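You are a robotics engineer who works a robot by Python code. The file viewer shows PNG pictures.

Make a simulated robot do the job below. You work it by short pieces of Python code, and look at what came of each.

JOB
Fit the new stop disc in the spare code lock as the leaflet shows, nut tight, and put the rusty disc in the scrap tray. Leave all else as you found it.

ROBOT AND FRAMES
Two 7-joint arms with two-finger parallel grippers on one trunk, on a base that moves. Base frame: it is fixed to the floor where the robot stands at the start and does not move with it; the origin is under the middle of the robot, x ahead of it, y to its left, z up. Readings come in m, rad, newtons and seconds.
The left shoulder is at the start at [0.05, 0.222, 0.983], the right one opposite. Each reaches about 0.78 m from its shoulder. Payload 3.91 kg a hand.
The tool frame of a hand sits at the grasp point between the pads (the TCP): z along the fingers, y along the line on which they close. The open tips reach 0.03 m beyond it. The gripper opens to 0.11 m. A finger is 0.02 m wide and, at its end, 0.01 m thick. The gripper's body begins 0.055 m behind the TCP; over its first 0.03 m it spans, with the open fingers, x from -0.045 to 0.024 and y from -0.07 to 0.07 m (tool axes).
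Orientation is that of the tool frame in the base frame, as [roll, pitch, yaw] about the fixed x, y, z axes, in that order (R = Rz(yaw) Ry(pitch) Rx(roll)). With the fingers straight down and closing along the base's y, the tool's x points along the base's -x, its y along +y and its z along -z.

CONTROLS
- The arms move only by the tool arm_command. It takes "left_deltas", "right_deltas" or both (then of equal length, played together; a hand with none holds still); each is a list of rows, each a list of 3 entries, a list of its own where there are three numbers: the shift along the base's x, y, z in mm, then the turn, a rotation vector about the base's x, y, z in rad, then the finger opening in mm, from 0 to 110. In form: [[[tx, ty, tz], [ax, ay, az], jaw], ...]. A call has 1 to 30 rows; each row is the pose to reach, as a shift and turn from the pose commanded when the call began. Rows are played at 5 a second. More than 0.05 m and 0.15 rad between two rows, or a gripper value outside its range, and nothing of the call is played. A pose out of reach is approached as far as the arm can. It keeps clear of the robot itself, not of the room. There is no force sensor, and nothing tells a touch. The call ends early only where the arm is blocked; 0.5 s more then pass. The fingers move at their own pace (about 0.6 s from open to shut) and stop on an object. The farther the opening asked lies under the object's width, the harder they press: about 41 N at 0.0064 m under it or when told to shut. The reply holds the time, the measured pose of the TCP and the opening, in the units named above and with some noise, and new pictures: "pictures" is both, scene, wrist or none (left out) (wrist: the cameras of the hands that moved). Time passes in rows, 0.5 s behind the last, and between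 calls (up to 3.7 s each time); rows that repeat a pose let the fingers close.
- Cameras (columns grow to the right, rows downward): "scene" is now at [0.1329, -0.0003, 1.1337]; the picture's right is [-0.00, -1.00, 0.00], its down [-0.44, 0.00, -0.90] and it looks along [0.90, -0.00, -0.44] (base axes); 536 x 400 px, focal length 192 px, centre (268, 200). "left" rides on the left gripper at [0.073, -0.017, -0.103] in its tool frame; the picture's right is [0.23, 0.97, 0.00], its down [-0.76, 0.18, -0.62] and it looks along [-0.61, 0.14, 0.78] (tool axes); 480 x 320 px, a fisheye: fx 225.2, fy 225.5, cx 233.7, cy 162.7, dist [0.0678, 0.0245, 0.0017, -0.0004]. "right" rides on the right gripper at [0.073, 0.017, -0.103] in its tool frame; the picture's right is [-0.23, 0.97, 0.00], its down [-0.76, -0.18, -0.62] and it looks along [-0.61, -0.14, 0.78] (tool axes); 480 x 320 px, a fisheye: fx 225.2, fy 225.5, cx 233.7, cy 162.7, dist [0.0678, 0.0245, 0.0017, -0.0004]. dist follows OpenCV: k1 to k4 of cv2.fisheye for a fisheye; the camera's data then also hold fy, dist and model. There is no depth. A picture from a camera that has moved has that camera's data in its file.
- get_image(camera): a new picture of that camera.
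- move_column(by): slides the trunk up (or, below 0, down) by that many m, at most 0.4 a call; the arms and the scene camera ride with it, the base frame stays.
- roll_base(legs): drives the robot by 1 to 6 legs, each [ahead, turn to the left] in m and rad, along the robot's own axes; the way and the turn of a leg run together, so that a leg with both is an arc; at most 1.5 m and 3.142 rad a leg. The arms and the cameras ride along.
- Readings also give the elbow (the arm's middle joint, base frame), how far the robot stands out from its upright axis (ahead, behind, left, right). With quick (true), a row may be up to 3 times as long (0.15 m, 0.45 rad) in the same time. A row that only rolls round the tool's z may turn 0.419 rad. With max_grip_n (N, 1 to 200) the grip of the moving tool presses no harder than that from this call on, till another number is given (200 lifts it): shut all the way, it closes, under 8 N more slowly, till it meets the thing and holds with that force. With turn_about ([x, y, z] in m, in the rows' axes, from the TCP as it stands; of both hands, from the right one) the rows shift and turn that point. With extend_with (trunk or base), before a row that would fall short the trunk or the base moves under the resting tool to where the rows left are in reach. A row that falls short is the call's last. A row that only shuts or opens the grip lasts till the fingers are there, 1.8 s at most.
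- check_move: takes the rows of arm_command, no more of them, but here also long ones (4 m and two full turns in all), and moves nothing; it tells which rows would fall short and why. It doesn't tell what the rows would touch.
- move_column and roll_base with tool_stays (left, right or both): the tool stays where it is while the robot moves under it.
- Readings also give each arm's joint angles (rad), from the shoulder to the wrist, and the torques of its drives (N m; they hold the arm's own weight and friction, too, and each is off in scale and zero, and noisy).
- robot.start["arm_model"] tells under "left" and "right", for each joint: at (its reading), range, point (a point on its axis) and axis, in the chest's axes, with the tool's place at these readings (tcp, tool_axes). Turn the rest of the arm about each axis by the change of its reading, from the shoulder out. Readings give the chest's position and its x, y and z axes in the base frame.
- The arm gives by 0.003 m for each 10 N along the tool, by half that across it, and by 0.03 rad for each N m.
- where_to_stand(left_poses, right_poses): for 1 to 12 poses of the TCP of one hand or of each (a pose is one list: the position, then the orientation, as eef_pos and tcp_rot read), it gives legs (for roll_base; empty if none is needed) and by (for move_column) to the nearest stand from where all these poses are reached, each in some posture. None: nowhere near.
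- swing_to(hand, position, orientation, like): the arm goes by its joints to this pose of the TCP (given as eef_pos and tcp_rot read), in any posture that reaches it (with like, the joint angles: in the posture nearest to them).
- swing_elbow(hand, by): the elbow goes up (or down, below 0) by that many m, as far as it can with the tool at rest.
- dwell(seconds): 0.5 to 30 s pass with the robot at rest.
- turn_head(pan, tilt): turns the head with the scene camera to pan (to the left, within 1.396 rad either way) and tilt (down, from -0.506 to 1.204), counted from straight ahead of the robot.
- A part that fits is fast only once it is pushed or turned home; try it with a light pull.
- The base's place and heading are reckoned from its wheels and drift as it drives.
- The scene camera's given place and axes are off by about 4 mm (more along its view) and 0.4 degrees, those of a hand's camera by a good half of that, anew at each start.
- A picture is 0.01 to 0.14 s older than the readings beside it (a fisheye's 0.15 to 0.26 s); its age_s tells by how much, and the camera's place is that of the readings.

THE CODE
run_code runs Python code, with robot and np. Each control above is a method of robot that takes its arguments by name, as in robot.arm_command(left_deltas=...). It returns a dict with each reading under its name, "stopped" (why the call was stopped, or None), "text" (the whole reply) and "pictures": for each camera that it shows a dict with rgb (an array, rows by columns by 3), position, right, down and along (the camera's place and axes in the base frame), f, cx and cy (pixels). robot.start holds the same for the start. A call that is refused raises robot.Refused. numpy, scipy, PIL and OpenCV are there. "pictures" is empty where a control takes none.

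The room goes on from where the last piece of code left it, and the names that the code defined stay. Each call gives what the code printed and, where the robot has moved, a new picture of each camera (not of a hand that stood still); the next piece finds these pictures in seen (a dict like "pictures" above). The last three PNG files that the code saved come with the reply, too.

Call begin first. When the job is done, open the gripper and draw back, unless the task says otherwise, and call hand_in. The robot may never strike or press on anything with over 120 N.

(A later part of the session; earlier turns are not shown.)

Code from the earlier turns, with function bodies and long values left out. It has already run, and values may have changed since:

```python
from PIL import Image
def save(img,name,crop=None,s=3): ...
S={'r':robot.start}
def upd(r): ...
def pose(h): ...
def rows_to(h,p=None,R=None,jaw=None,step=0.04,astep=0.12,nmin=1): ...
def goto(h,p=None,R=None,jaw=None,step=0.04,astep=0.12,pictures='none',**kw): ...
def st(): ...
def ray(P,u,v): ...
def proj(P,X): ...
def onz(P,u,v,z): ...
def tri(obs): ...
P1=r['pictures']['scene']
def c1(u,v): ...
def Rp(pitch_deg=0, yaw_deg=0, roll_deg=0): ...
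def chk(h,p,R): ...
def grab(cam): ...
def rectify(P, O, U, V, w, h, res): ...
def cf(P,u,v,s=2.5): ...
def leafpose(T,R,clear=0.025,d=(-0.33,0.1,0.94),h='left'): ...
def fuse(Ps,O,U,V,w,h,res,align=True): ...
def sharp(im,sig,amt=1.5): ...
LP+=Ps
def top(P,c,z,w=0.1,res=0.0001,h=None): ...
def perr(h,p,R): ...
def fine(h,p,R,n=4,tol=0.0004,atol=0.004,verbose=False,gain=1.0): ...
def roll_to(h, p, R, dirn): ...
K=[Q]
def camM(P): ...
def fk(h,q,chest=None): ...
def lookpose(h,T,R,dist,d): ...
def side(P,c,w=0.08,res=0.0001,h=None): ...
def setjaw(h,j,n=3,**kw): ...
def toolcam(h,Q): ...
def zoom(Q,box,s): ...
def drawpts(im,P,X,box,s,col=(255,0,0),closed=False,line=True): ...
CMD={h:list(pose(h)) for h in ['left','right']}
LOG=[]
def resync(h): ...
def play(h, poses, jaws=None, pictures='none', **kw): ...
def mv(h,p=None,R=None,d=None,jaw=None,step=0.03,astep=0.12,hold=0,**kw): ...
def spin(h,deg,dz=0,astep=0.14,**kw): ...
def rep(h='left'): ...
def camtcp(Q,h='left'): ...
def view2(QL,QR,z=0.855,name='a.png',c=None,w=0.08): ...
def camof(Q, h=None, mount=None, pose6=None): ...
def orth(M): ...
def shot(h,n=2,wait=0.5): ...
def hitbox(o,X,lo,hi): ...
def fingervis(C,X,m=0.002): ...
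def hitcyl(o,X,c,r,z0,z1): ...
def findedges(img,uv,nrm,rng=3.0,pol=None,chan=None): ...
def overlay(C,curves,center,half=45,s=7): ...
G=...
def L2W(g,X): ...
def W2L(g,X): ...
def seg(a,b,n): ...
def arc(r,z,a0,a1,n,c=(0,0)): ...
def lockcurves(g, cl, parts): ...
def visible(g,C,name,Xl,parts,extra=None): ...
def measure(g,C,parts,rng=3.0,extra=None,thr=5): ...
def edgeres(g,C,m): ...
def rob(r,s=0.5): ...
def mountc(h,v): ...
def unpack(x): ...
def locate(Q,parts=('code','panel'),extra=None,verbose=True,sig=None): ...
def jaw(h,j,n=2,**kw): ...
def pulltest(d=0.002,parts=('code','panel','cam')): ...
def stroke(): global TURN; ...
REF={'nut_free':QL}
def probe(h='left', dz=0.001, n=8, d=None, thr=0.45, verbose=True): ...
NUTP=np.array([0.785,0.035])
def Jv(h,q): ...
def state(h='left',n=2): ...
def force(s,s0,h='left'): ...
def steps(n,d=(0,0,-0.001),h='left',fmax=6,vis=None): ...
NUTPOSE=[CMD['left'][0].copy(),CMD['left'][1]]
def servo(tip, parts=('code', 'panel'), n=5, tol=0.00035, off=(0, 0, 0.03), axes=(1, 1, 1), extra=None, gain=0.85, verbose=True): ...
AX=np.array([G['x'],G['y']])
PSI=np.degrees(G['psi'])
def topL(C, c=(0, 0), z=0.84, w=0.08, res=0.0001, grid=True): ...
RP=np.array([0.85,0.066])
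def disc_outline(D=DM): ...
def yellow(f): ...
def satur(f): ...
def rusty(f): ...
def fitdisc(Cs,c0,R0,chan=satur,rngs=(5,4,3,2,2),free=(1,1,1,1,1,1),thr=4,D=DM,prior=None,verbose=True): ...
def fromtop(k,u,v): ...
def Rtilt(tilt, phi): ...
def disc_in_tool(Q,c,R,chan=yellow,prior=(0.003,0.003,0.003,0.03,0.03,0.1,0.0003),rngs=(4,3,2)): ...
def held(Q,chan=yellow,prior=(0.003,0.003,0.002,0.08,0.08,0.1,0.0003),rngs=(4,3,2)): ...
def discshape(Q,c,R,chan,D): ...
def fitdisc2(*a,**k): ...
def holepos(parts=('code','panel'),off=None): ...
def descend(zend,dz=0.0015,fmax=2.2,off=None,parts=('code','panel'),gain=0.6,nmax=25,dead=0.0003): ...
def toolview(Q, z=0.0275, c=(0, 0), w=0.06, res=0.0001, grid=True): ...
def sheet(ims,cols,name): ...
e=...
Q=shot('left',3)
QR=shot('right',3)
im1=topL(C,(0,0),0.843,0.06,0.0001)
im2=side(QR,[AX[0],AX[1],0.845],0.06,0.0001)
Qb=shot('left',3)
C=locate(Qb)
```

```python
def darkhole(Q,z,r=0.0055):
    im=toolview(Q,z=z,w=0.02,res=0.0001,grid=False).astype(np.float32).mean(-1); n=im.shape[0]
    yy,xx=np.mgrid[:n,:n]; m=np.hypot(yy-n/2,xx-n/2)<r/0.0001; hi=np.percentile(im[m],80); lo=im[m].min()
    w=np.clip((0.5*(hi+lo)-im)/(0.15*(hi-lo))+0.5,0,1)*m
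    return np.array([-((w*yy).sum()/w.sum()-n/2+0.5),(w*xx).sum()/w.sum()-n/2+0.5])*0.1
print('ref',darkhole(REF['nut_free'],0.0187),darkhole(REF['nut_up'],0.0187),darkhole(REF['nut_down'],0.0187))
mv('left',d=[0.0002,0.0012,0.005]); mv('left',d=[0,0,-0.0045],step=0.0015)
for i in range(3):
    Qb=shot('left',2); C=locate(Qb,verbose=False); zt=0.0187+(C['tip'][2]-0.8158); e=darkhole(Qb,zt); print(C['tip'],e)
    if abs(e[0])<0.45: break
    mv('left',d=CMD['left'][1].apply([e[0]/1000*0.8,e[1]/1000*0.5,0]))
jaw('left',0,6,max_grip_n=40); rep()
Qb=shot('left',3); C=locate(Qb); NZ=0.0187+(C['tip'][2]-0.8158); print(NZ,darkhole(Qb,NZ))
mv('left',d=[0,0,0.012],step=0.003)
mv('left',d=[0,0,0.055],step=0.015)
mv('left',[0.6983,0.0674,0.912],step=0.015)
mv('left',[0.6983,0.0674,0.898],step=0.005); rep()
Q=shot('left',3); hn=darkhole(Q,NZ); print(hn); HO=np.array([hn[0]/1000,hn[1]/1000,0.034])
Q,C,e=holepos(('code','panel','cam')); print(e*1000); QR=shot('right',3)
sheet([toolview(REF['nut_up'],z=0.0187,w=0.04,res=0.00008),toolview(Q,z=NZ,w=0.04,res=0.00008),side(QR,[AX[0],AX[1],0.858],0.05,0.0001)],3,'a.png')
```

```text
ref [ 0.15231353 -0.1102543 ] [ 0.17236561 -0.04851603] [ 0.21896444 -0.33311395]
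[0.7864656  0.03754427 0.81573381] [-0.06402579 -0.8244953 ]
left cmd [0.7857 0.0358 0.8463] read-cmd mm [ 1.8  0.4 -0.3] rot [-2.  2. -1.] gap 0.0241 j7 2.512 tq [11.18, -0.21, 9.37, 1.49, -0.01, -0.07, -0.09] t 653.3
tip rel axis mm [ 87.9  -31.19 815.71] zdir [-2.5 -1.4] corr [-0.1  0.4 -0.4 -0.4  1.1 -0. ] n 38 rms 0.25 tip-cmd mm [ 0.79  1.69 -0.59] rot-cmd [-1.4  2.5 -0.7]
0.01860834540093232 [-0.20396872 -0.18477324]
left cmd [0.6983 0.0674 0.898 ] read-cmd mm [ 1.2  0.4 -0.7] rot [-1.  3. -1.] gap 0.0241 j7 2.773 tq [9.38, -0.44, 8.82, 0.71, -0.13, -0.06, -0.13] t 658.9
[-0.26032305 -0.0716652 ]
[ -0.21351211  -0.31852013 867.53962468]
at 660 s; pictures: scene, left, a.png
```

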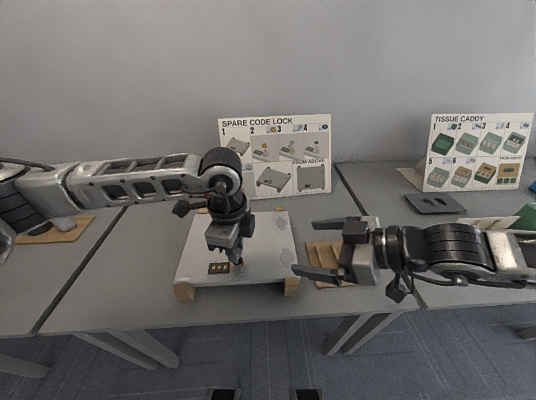

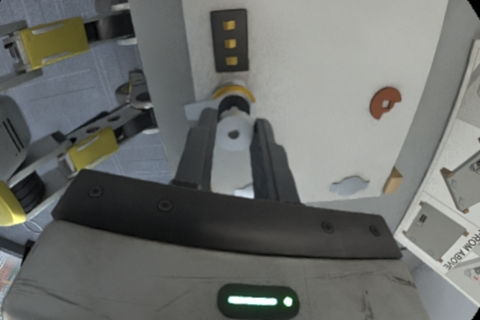

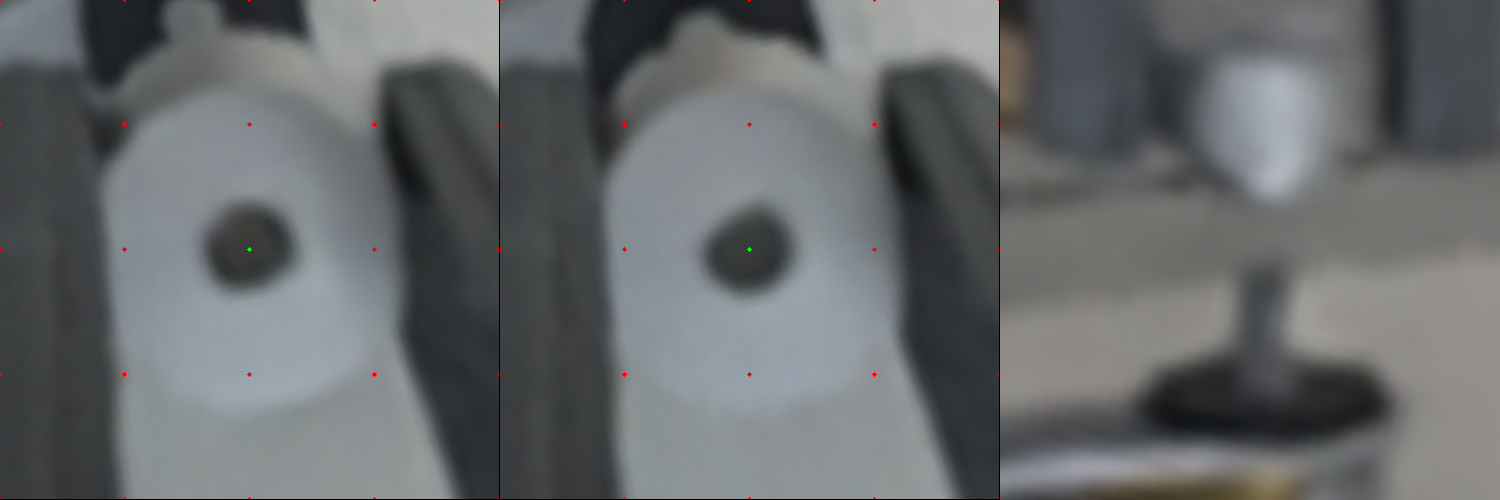

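```python
HO=np.array([-0.0003,-0.00005,0.034])
mv('left',d=[0.0001,0.0002,-0.003],step=0.0015)
Q,C,e=descend(0.848,dz=0.0012,fmax=2.3,nmax=18,gain=0.5)
QR=shot('right',3)
sheet([topL(C,(0,0),e[2]+0.0113,0.06,0.06/700),side(QR,[AX[0],AX[1],0.85],0.06,0.06/700)],2,'a.png')
```

```text
cmd [698.4  67.9 893.8] hole [ -1.04  -0.54 862.81] F [ 0.3 -0.6  0.3] gap 0.0241
cmd [698.9  68.2 892.6] hole [ -0.07  -0.57 861.82] F [-0.1  0.2  0.3] gap 0.0241
cmd [698.9  68.4 891.4] hole [  0.04   0.49 860.55] F [-0.2  0.2  0.4] gap 0.0241
cmd [698.9  68.2 890.2] hole [  0.03   0.37 859.15] F [ 0.4 -0.   0. ] gap 0.0241
cmd [698.9  68.  889. ] hole [ -0.06   0.3  857.99] F [ 0.9  0.  -0.3] gap 0.0241
cmd [698.9  68.  887.8] hole [  0.01   0.33 856.56] F [0.1 0.2 0.1] gap 0.0241
cmd [698.9  67.8 886.6] hole [  0.04  -0.54 855.55] F [ 0.5 -0.4 -0.3] gap 0.0241
cmd [698.9  68.1 885.4] hole [ -0.07   0.42 854.61] F [ 0.6 -0.1  0.1] gap 0.0241
cmd [698.9  67.9 884.2] hole [ -0.04  -0.47 853.53] F [ 1.2  0.  -0.3] gap 0.0241
cmd [698.9  68.1 883. ] hole [  0.    -0.37 852.49] F [ 0.5 -0.2  0.3] gap 0.0241
cmd [698.9  68.3 881.8] hole [ -0.07   0.13 850.88] F [ 0.3 -1.6 -1.4] gap 0.0241
cmd [698.9  68.3 880.6] hole [ -0.07   0.09 850.87] F [ 1.  -0.7  3.3] gap 0.0241
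contact
at 687 s; pictures: scene, left, a.png
```

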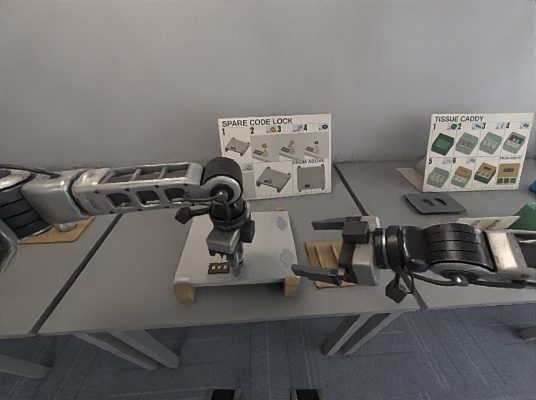

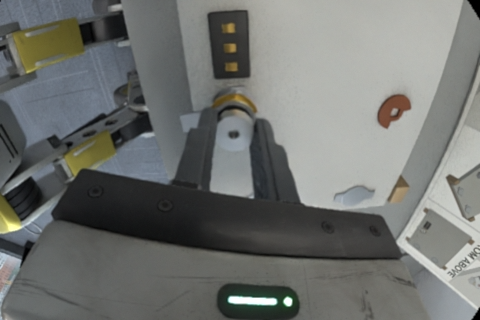

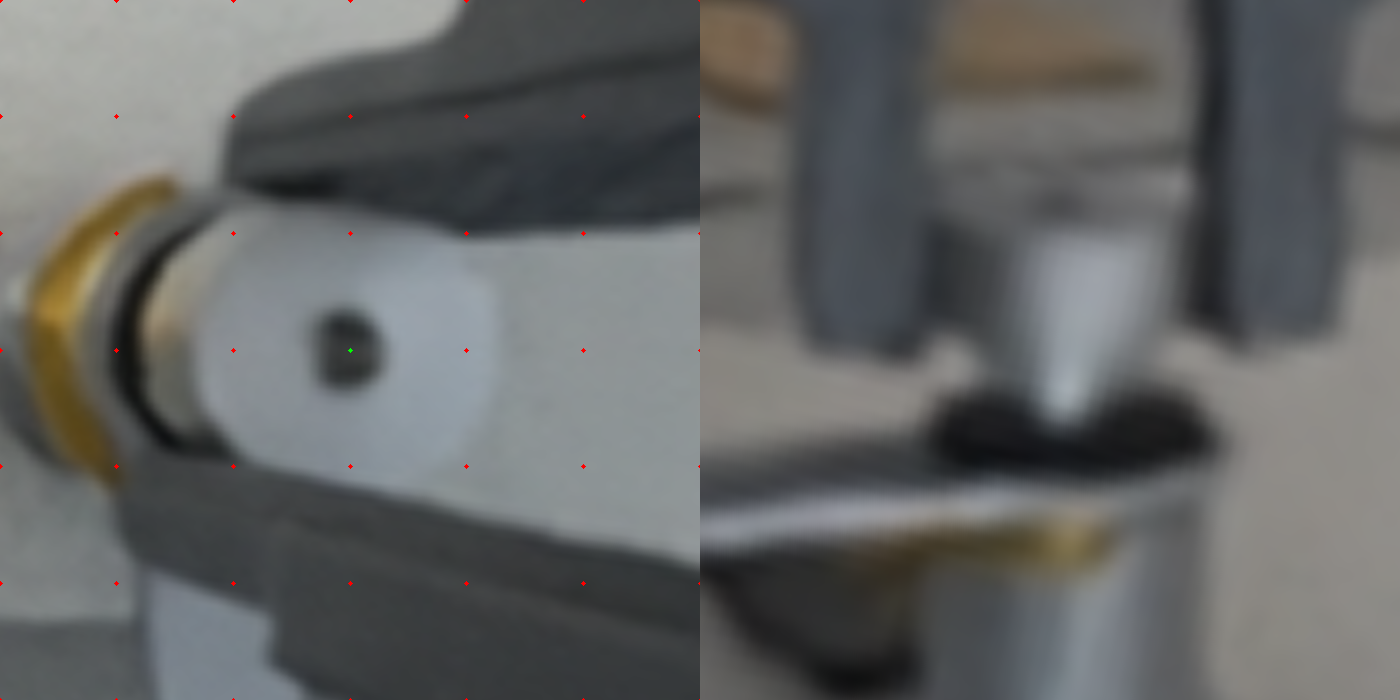

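```python
mv('left',d=[-0.0002,-0.0004,0])
ON=0
for k in range(4):
    spin('left',-78,dz=-0.00022,astep=0.12); ON+=78; rep()
Qa,Qb=pulltest(0.003)
mv('left',d=[0,0,-0.0025]); rep()
QL=shot('left',2); C=locate(QL,('code','panel','cam'))
Image.fromarray(topL(C,(0,0),0.841,0.08,0.0001)).save('a.png')
```

```text
left cmd [0.6987 0.0679 0.8804] read-cmd mm [ 0.2 -0.1  0.9] rot [ 1. -0. -1.] gap 0.0241 j7 1.41 tq [9.13, -0.09, 7.77, 0.7, -0.07, 0.06, -0.14] t 690.2
left cmd [0.6987 0.0679 0.8802] read-cmd mm [-0.2 -0.4  0.9] rot [-1. -4.  2.] gap 0.0241 j7 0.061 tq [9.38, 0.4, 7.75, 1.23, -0.03, 0.12, -0.07] t 692.9
left cmd [0.6987 0.0679 0.8799] read-cmd mm [-1.  -0.  -0.2] rot [-2. -1. -2.] gap 0.0241 j7 -1.302 tq [9.61, -0.39, 8.0, -0.57, -0.31, 0.18, -0.16] t 695.6
left cmd [0.6987 0.0679 0.8797] read-cmd mm [-0.8  0.5 -0.2] rot [-1.  3. -1.] gap 0.0241 j7 -2.663 tq [8.97, 0.02, 8.4, 0.64, -0.25, -0.12, -0.08] t 698.4
pull: dz vision 0.07 read 0.10 cam -0.04 dtq [ 2.67  0.83  4.89 -1.38 -0.19  0.24 -0.06] tipz 0.8499 0.85
left cmd [0.6987 0.0679 0.8802] read-cmd mm [-0.8  0.5 -0.7] rot [-3.  3. -1.] gap 0.0241 j7 -2.665 tq [10.94, 1.11, 10.54, -0.43, -0.56, 0.31, -0.1] t 700.2
tip rel axis mm [ -0.4    0.23 850.01] zdir [-2.  -3.4] corr [ 0.2  0.2  0.3  0.3 -0.3 -1.1] n 55 rms 0.22 tip-cmd mm [-0.53  0.97 -0.21] rot-cmd [-3.4  2.  -1. ]
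at 701 s; pictures: scene, left, a.png
```

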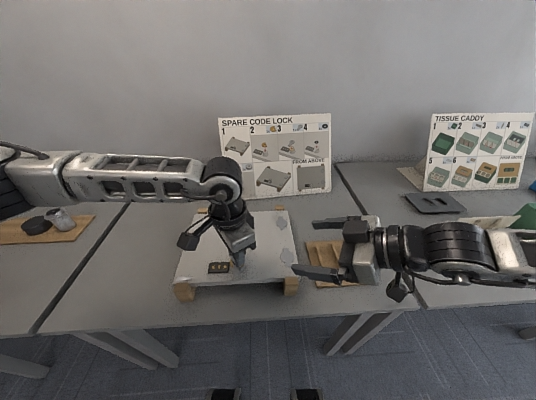

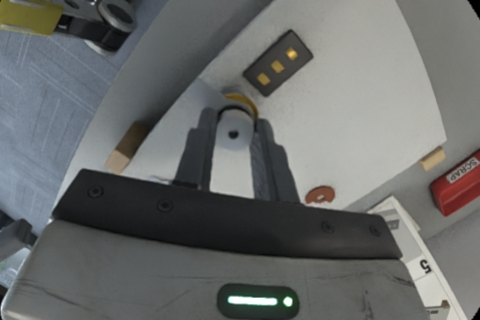

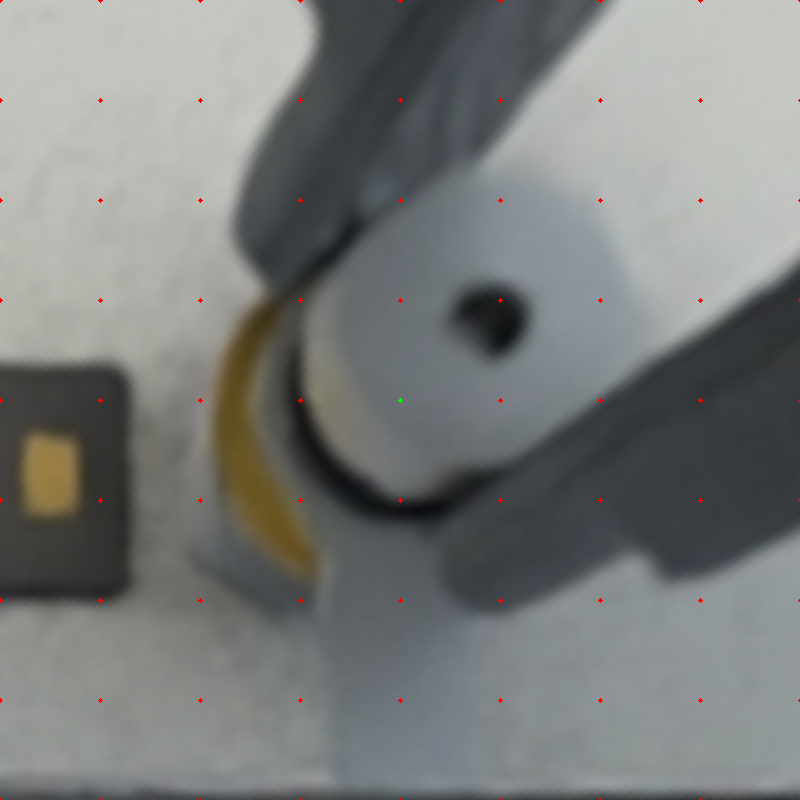

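```python
def tighten_stroke(chunks=6,deg=52,lim=-0.3):
    global ON
    jaw('left',36,2)
    spin('left',312,astep=0.4)
    mv('left',[0.6984,0.0676,CMD['left'][0][2]])
    jaw('left',0,3,max_grip_n=200); print('gap',S['r']['left_finger_gap'])
    for k in range(chunks):
        spin('left',-deg,dz=-0.001*deg/360,astep=0.13); ON+=deg
        t=S['r']['left_joint torques'][6]; lag=LOG[-1][3][2]
        print(ON,'tq7',t,'lag mrad %.0f'%(lag*1000),'gap',S['r']['left_finger_gap'],end=' | ')
        if t<lim: print('torque up'); return True
    print(); return False
for i in range(3):
    hit=tighten_stroke()
    QL=shot('left',2); C=locate(QL,('code','panel','cam'))
    if hit: break
QR=shot('right',3)
sheet([topL(C,(0,0),0.841,0.07,0.0001),side(QR,[AX[0],AX[1],0.85],0.06,0.06/700)],2,'a.png')
```

```text
gap 0.0239
364 tq7 -0.09 lag mrad 4 gap 0.0239 | 416 tq7 -0.13 lag mrad -3 gap 0.0239 | 468 tq7 -0.07 lag mrad -3 gap 0.0239 | 520 tq7 -0.19 lag mrad 5 gap 0.0239 | 572 tq7 -0.12 lag mrad -1 gap 0.0239 | 624 tq7 -0.12 lag mrad -1 gap 0.0239 | 
tip rel axis mm [ -0.14   0.   849.21] zdir [1.  0.1] corr [-0.4 -0.1 -0.1 -0.   0.1 -0.8] n 55 rms 0.23 tip-cmd mm [ 0.05  1.08 -0.14] rot-cmd [ 0.1 -1.  -0.8]
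gap 0.0241
676 tq7 -0.13 lag mrad 4 gap 0.0241 | 728 tq7 -0.1 lag mrad -2 gap 0.0241 | 780 tq7 -0.11 lag mrad -2 gap 0.0241 | 832 tq7 -0.12 lag mrad -3 gap 0.0241 | 884 tq7 0.0 lag mrad -1 gap 0.0241 | 936 tq7 -0.08 lag mrad 0 gap 0.0241 | 
tip rel axis mm [ -0.04   0.07 848.11] zdir [ 3.4 -1.5] corr [ 0.3  0.2  0.7  0.3 -0.7 -0.1] n 53 rms 0.2 tip-cmd mm [ 0.16  1.15 -0.38] rot-cmd [-1.5 -3.4  0.9]
gap 0.0241
988 tq7 -0.15 lag mrad -1 gap 0.0241 | 1040 tq7 -0.11 lag mrad 1 gap 0.0241 | 1092 tq7 -0.15 lag mrad -1 gap 0.0241 | 1144 tq7 -0.13 lag mrad -6 gap 0.0241 | 1196 tq7 -0.16 lag mrad 6 gap 0.0241 | 1248 tq7 -0.07 lag mrad -1 gap 0.0241 | 
tip rel axis mm [ -0.17   0.45 847.43] zdir [2.8 3.2] corr [-0.1  0.7 -0.1  0.3 -0.4 -0.1] n 55 rms 0.24 tip-cmd mm [ 0.02  1.53 -0.19] rot-cmd [ 3.2 -2.8  0.5]
at 752 s; pictures: scene, a.png
```

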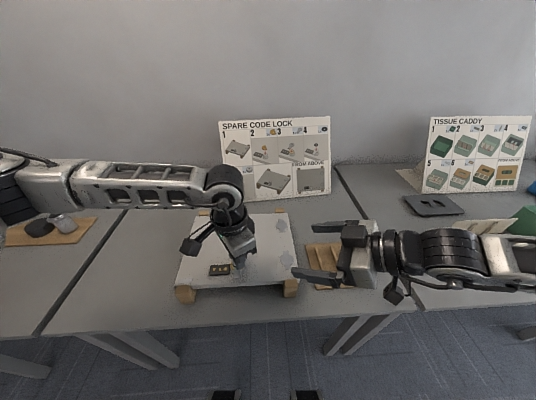

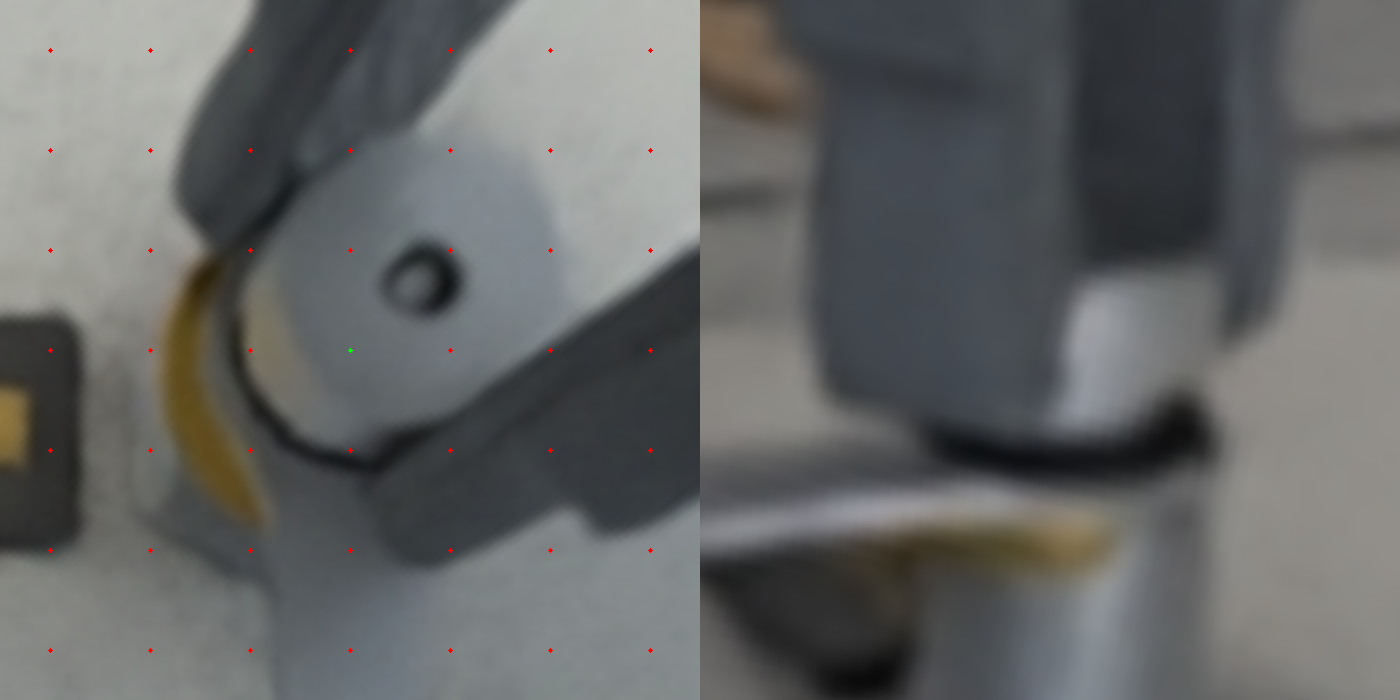

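```python
jaw('left',36,2)
spin('left',312,astep=0.4)
mv('left',[0.6984,0.0676,CMD['left'][0][2]])
jaw('left',0,3); print('gap',S['r']['left_finger_gap'])
def small(deg):
    global ON
    spin('left',-deg,dz=-0.001*deg/360,astep=0.07); ON+=deg
    t1=S['r']['left_joint torques'][6]; s=state(n=1); t=(t1+s['tq'][6])/2
    print(ON,'tq7 %.2f %.2f'%(t1,s['tq'][6]),'lag mrad %.0f'%(LOG[-1][3][2]*1000),'j7',s['q'][6],'gap',S['r']['left_finger_gap'])
    return t
for k in range(38):
    t=small(8)
    if t<-0.33: break
QL=shot('left',2); C=locate(QL,('code','panel','cam')); QR=shot('right',3)
sheet([topL(C,(0,0),0.841,0.09,0.09/700),side(QR,[AX[0],AX[1],0.85],0.06,0.06/700)],2,'a.png')
```

```text
gap 0.024
1256 tq7 -0.13 -0.11 lag mrad 6 j7 2.623 gap 0.024
1264 tq7 -0.13 -0.14 lag mrad 1 j7 2.478 gap 0.024
1272 tq7 -0.17 -0.11 lag mrad 6 j7 2.344 gap 0.024
1280 tq7 -0.13 -0.11 lag mrad 7 j7 2.208 gap 0.024
1288 tq7 -0.07 -0.13 lag mrad 3 j7 2.066 gap 0.024
1296 tq7 -0.12 -0.07 lag mrad 1 j7 1.923 gap 0.024
1304 tq7 -0.13 -0.11 lag mrad 9 j7 1.791 gap 0.024
1312 tq7 -0.15 -0.09 lag mrad 3 j7 1.651 gap 0.024
1320 tq7 -0.16 -0.09 lag mrad 3 j7 1.51 gap 0.024
1328 tq7 -0.21 -0.08 lag mrad 6 j7 1.372 gap 0.024
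1336 tq7 -0.13 -0.10 lag mrad 6 j7 1.237 gap 0.024
1344 tq7 -0.23 -0.14 lag mrad 8 j7 1.101 gap 0.024
1352 tq7 -0.18 -0.12 lag mrad 9 j7 0.963 gap 0.024
1360 tq7 -0.16 -0.13 lag mrad 10 j7 0.826 gap 0.024
1368 tq7 -0.18 -0.13 lag mrad 6 j7 0.682 gap 0.024
1376 tq7 -0.19 -0.16 lag mrad 5 j7 0.545 gap 0.024
1384 tq7 -0.20 -0.10 lag mrad 2 j7 0.403 gap 0.024
1392 tq7 -0.24 -0.15 lag mrad 6 j7 0.267 gap 0.024
1400 tq7 -0.15 -0.14 lag mrad 6 j7 0.126 gap 0.024
1408 tq7 -0.24 -0.13 lag mrad 6 j7 -0.012 gap 0.024
1416 tq7 -0.17 -0.18 lag mrad 6 j7 -0.155 gap 0.024
1424 tq7 -0.24 -0.10 lag mrad 10 j7 -0.29 gap 0.024
1432 tq7 -0.24 -0.11 lag mrad 8 j7 -0.428 gap 0.024
1440 tq7 -0.22 -0.09 lag mrad 5 j7 -0.571 gap 0.024
1448 tq7 -0.30 -0.12 lag mrad 12 j7 -0.703 gap 0.024
1456 tq7 -0.26 -0.21 lag mrad 8 j7 -0.846 gap 0.024
1464 tq7 -0.26 -0.16 lag mrad 10 j7 -0.984 gap 0.024
1472 tq7 -0.28 -0.16 lag mrad 18 j7 -1.122 gap 0.024
1480 tq7 -0.28 -0.29 lag mrad 18 j7 -1.26 gap 0.024
1488 tq7 -0.30 -0.20 lag mrad 16 j7 -1.4 gap 0.024
1496 tq7 -0.32 -0.27 lag mrad 17 j7 -1.538 gap 0.024
1504 tq7 -0.37 -0.18 lag mrad 11 j7 -1.682 gap 0.024
1512 tq7 -0.32 -0.23 lag mrad 18 j7 -1.817 gap 0.024
1520 tq7 -0.33 -0.27 lag mrad 16 j7 -1.957 gap 0.024
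1528 tq7 -0.37 -0.24 lag mrad 18 j7 -2.093 gap 0.024
1536 tq7 -0.54 -0.48 lag mrad 24 j7 -2.225 gap 0.0247
tip rel axis mm [  0.5    0.1  846.84] zdir [ 0.6 -1.6] corr [-0.2 -0.  -0.9 -0.2  0.4  0. ] n 48 rms 0.29 tip-cmd mm [0.7  1.18 0.02] rot-cmd [-1.6 -0.6 19.4]
at 804 s; pictures: scene, left, a.png
```

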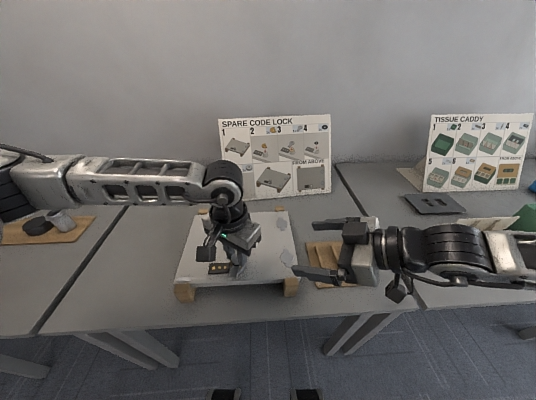

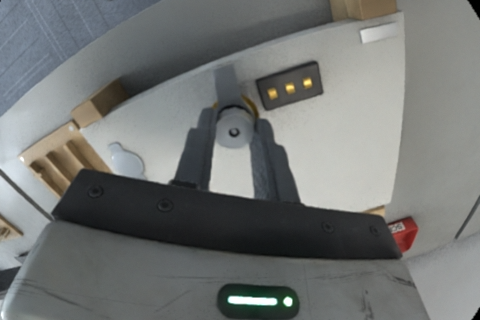

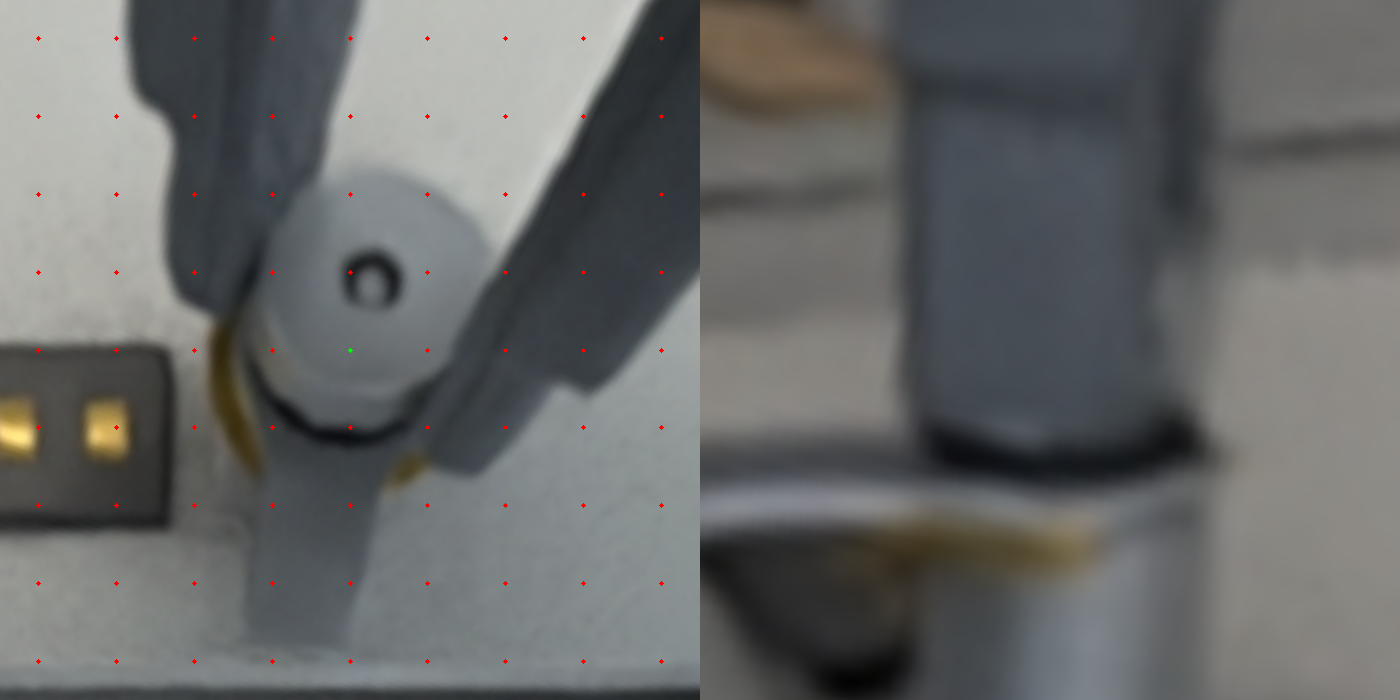

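```python
spin('left',3,astep=0.05); print(S['r']['left_finger_gap'],S['r']['left_joint torques'][6])
jaw('left',40,3)
mv('left',d=[0,0,0.028],step=0.007)
EQ=[]
mv('left',R=Rp(0,0,0)); EQ.append(shot('left',3)); locate(EQ[-1])
spin('left',90,astep=0.4); EQ.append(shot('left',3)); locate(EQ[-1])
spin('left',90,astep=0.4); EQ.append(shot('left',3)); locate(EQ[-1])
sheet([topL(Q['C'],(-0.008,0),0.8395,0.075,0.00015) for Q in EQ]+[topL(camof(K[i]),(-0.008,0),0.8395,0.075,0.00015) for i in (2,3,5)],3,'a.png')
```

```text
0.0244 -0.06
tip rel axis mm [ -0.37   0.22 876.45] zdir [ 3.  -0.3] corr [ 0.4 -0.6  0.3 -1.  -0.5 -0.6] n 47 rms 0.22 tip-cmd mm [-0.18  1.3   1.63] rot-cmd [-0.3 -3.  -0.5]
tip rel axis mm [  0.19   0.26 876.78] zdir [-2.9  3.5] corr [ 0.2 -0.3 -0.1 -0.1 -1.   1.6] n 54 rms 0.31 tip-cmd mm [0.39 1.33 1.96] rot-cmd [3.5 2.9 2.5]
tip rel axis mm [ -0.23   0.24 875.76] zdir [-4.  -5.2] corr [-0.4  0.6 -0.1  0.5  0.4 -0.8] n 54 rms 0.24 tip-cmd mm [-0.04  1.32  0.94] rot-cmd [-5.2  4.   2.7]
at 813 s; pictures: scene, left, a.png
```

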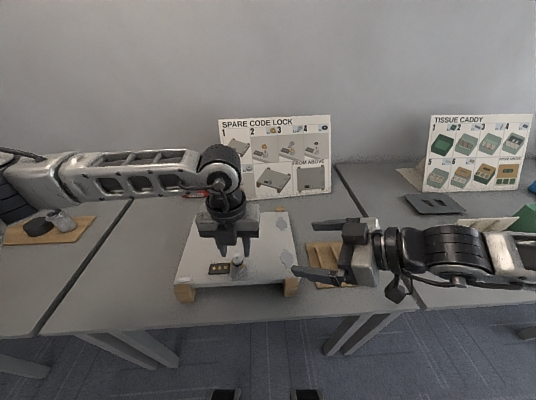

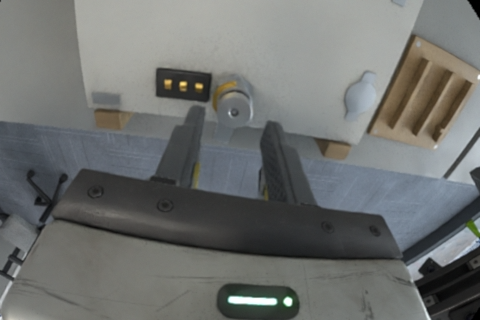

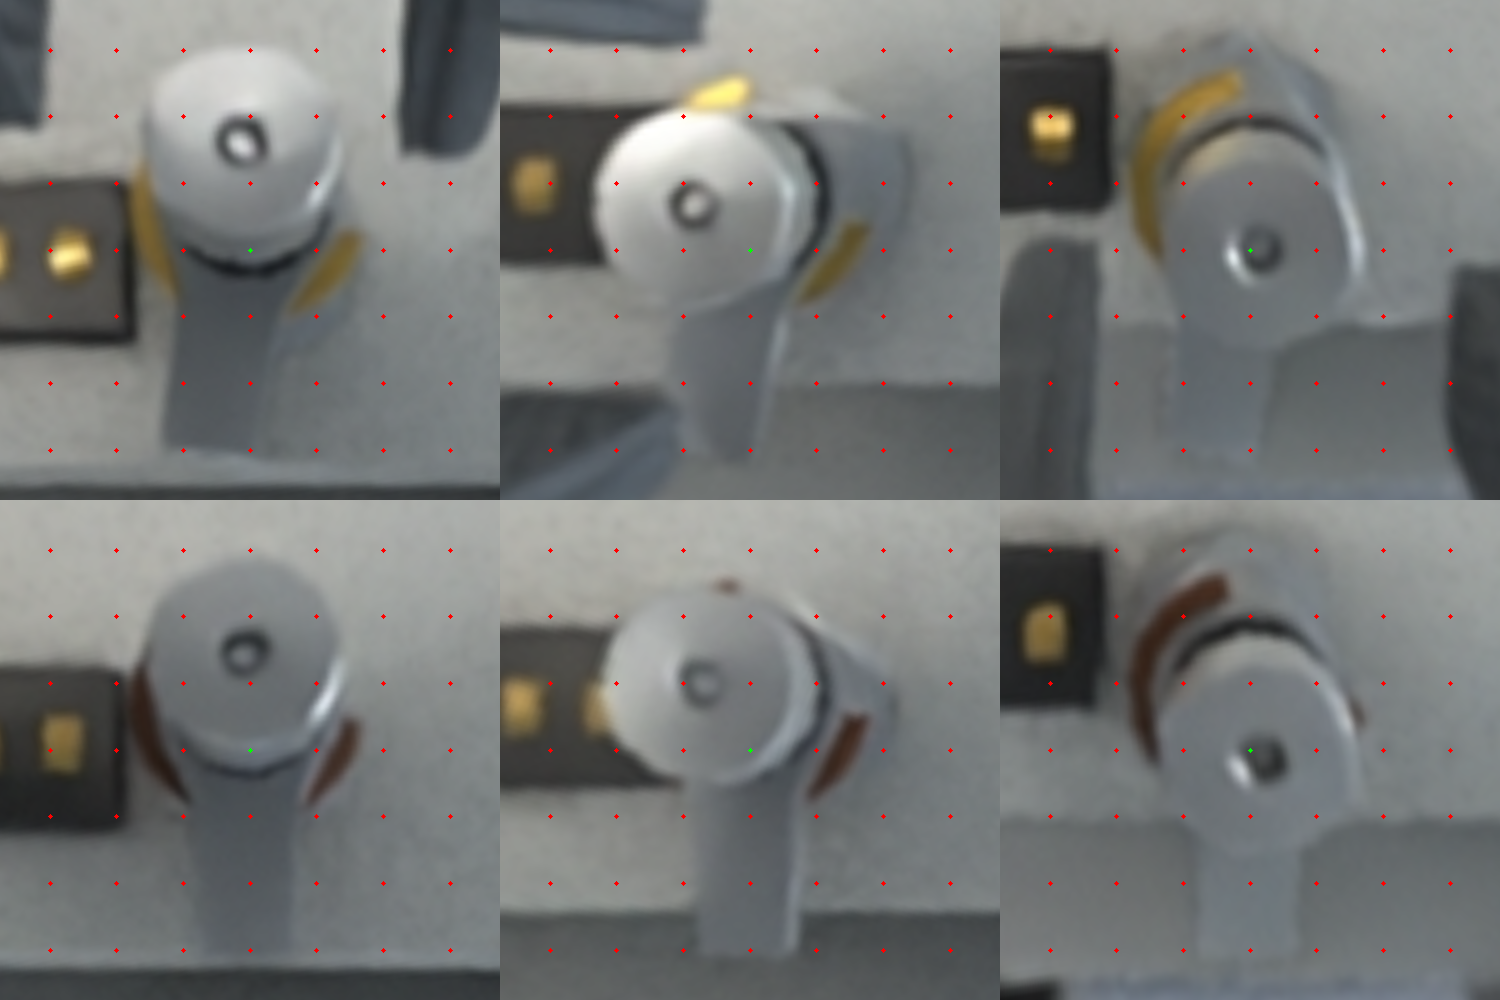

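```python
mv('left',d=[0,0,0.005])
pt=L2W(G,[-0.032,0.001,0.905])[0]
mv('left',pt+[-0.0003,-0.0012,0],Rp(0,0,180+PSI),jaw=30)
mv('left',d=[0,0,-0.038],step=0.006)
Q=shot('left',2); C=locate(Q); ims=[topL(C,(-0.015,0),0.841,0.07,0.00014)]
s0=state(); dy=L2W(G,[0,-1,0])[0]-L2W(G,[0,0,0])[0]
for i in range(12):
    mv('left',d=dy*0.001); s=state(); F=force(s,s0); Q=shot('left',2); C=locate(Q,verbose=False); tl=W2L(G,C['tip'])[0]
    print((tl*1000).round(2),'F',F.round(1))
    if i%3==2: ims.append(topL(C,(-0.015,0),0.841,0.07,0.00014))
    if np.linalg.norm(F[:2])>6.5 or tl[1]<-0.0074: break
ims.append(topL(C,(-0.015,0),0.841,0.07,0.00014))
sheet(ims,3,'a.png')
```

```text
tip rel axis mm [-31.6   -1.45 838.85] zdir [-2.4 -5.7] corr [ 0.7  0.3 -0.2 -0.4  0.4 -0.7] n 62 rms 0.26 tip-cmd mm [0.7  0.88 1.85] rot-cmd [-5.7  2.4 -2.9]
[-31.6   -0.36 838.18] F [ 0.3  0.5 -0.1]
[-31.68  -1.53 838.03] F [-0.4  0.6  0.3]
[-31.66  -1.53 838.08] F [-0.5 -0.1 -0.5]
[-31.83  -2.03 838.63] F [-0.3  2.3 -0.8]
[-31.87  -2.23 838.68] F [-0.6  5.4 -1.2]
[-31.85  -2.55 838.62] F [-0.3  7.3 -0.5]
at 829 s; pictures: scene, left, a.png
```

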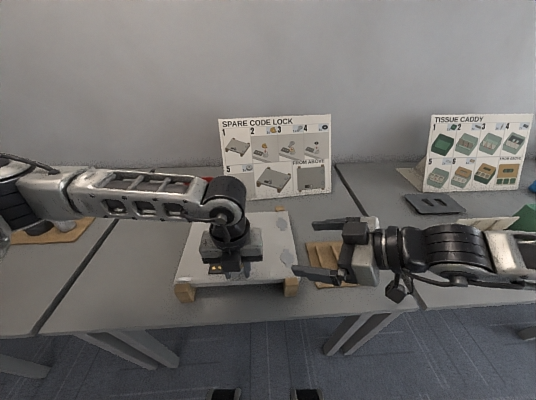

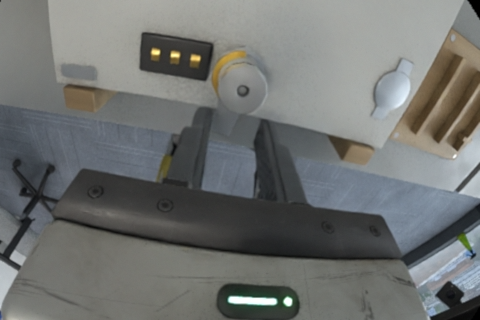

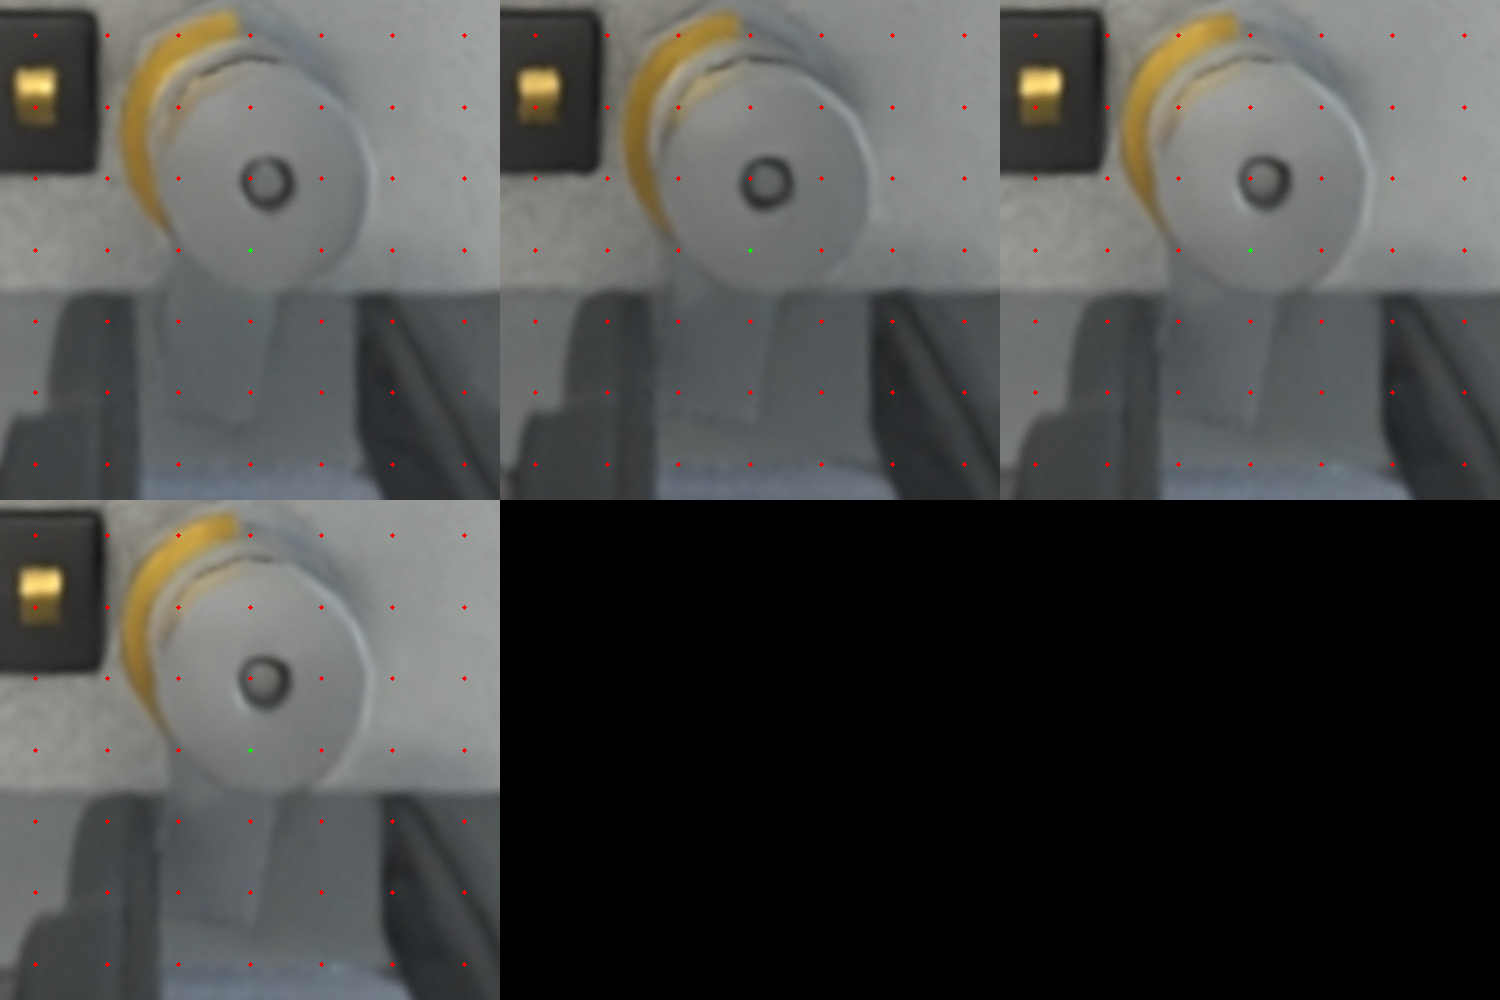

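```python
mv('left',d=-dy*0.006,step=0.002)
mv('left',d=[0,0,0.04],step=0.008)
mv('left',[0.6984,0.0675,0.905],Rp(0,0,157),jaw=38)
mv('left',[0.6984,0.0675,0.876],step=0.006)
Q=shot('left',2); C=locate(Q,('code','panel','nut'))
jaw('left',0,3); print(S['r']['left_finger_gap'])
for k in range(6):
    t=small(2.5)
    if t<-0.42 or S['r']['left_finger_gap']>0.0246: break
QL=shot('left',2); C=locate(QL,('code','panel'))
Image.fromarray(topL(C,(-0.005,0),0.841,0.09,0.09/700)).save('a.png')
```

```text
tip rel axis mm [ -0.61  -0.4  847.51] zdir [-5.4 -0.7] corr [-0.4  0.9 -0.1 -1.  -0.8 -1.5] n 51 rms 0.32 tip-cmd mm [-0.41  0.77  1.51] rot-cmd [-0.8  5.4 -2. ]
0.0241
1538.5 tq7 -0.28 -0.20 lag mrad 13 j7 0.998 gap 0.0238
1541.0 tq7 -0.45 -0.43 lag mrad 20 j7 0.962 gap 0.0242
tip rel axis mm [  0.86  -0.36 847.56] zdir [-5.7  0.2] corr [ 0.6 -0.7 -0.4 -1.   0.  -1.1] n 32 rms 0.18 tip-cmd mm [1.05 0.82 1.57] rot-cmd [ 0.3  5.7 14.7]
at 838 s; pictures: scene, left, a.png
```

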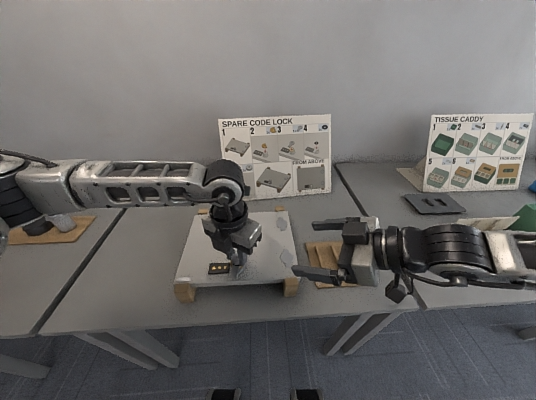

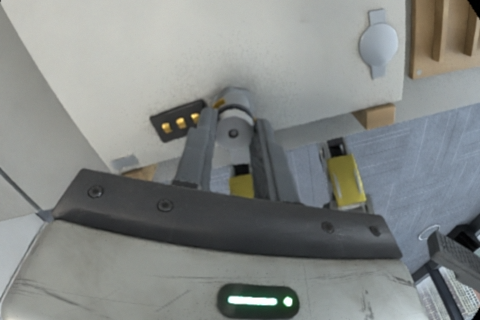

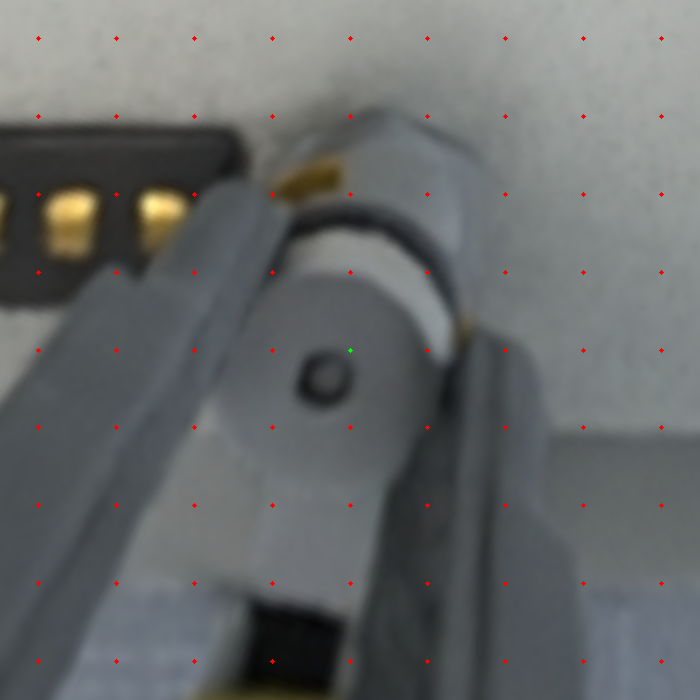

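```python
spin('left',1.0,astep=0.05)
jaw('left',44,3)
mv('left',d=[0,0,0.04],step=0.008)
mv('left',[0.78,0.10,0.93],Rp(0,0,60))
mv('left',[RP[0],RP[1],0.90],Rp(0,0,20)); rep()
Qr=shot('left',3); C=locate(Qr)
for P in LP[:2]:
    P.setdefault('h','left')
ims=[top(LP[0],(1.06,0.28),0.79,0.2,0.0004),top(LP[1],(1.06,0.28),0.79,0.2,0.0004),top(camof(REF['disc_seated']),(1.06,0.28),0.79,0.2,0.0004),top(P1,(1.06,0.28),0.79,0.2,0.0004),top(camof(REF['rusty_down']),(1.06,0.28),0.79,0.2,0.0004),top(C,RP,0.814,0.07,0.00014)]
sheet(ims,3,'a.png')
```

```text
left cmd [0.85  0.066 0.9  ] read-cmd mm [-1.5  1.   2. ] rot [ 0. -3. -2.] gap 0.044 j7 -1.855 tq [12.02, -0.14, 9.57, 0.81, -0.01, -0.12, -0.07] t 845.5
tip rel axis mm [150.01  -1.42 870.74] zdir [5.5 0.9] corr [ 0.6  0.6 -0.5  0.6 -0.5 -0.8] n 19 rms 0.16 tip-cmd mm [-1.4   1.25  0.74] rot-cmd [ 0.9 -5.5 -2.4]
at 846 s; pictures: scene, left, a.png
```

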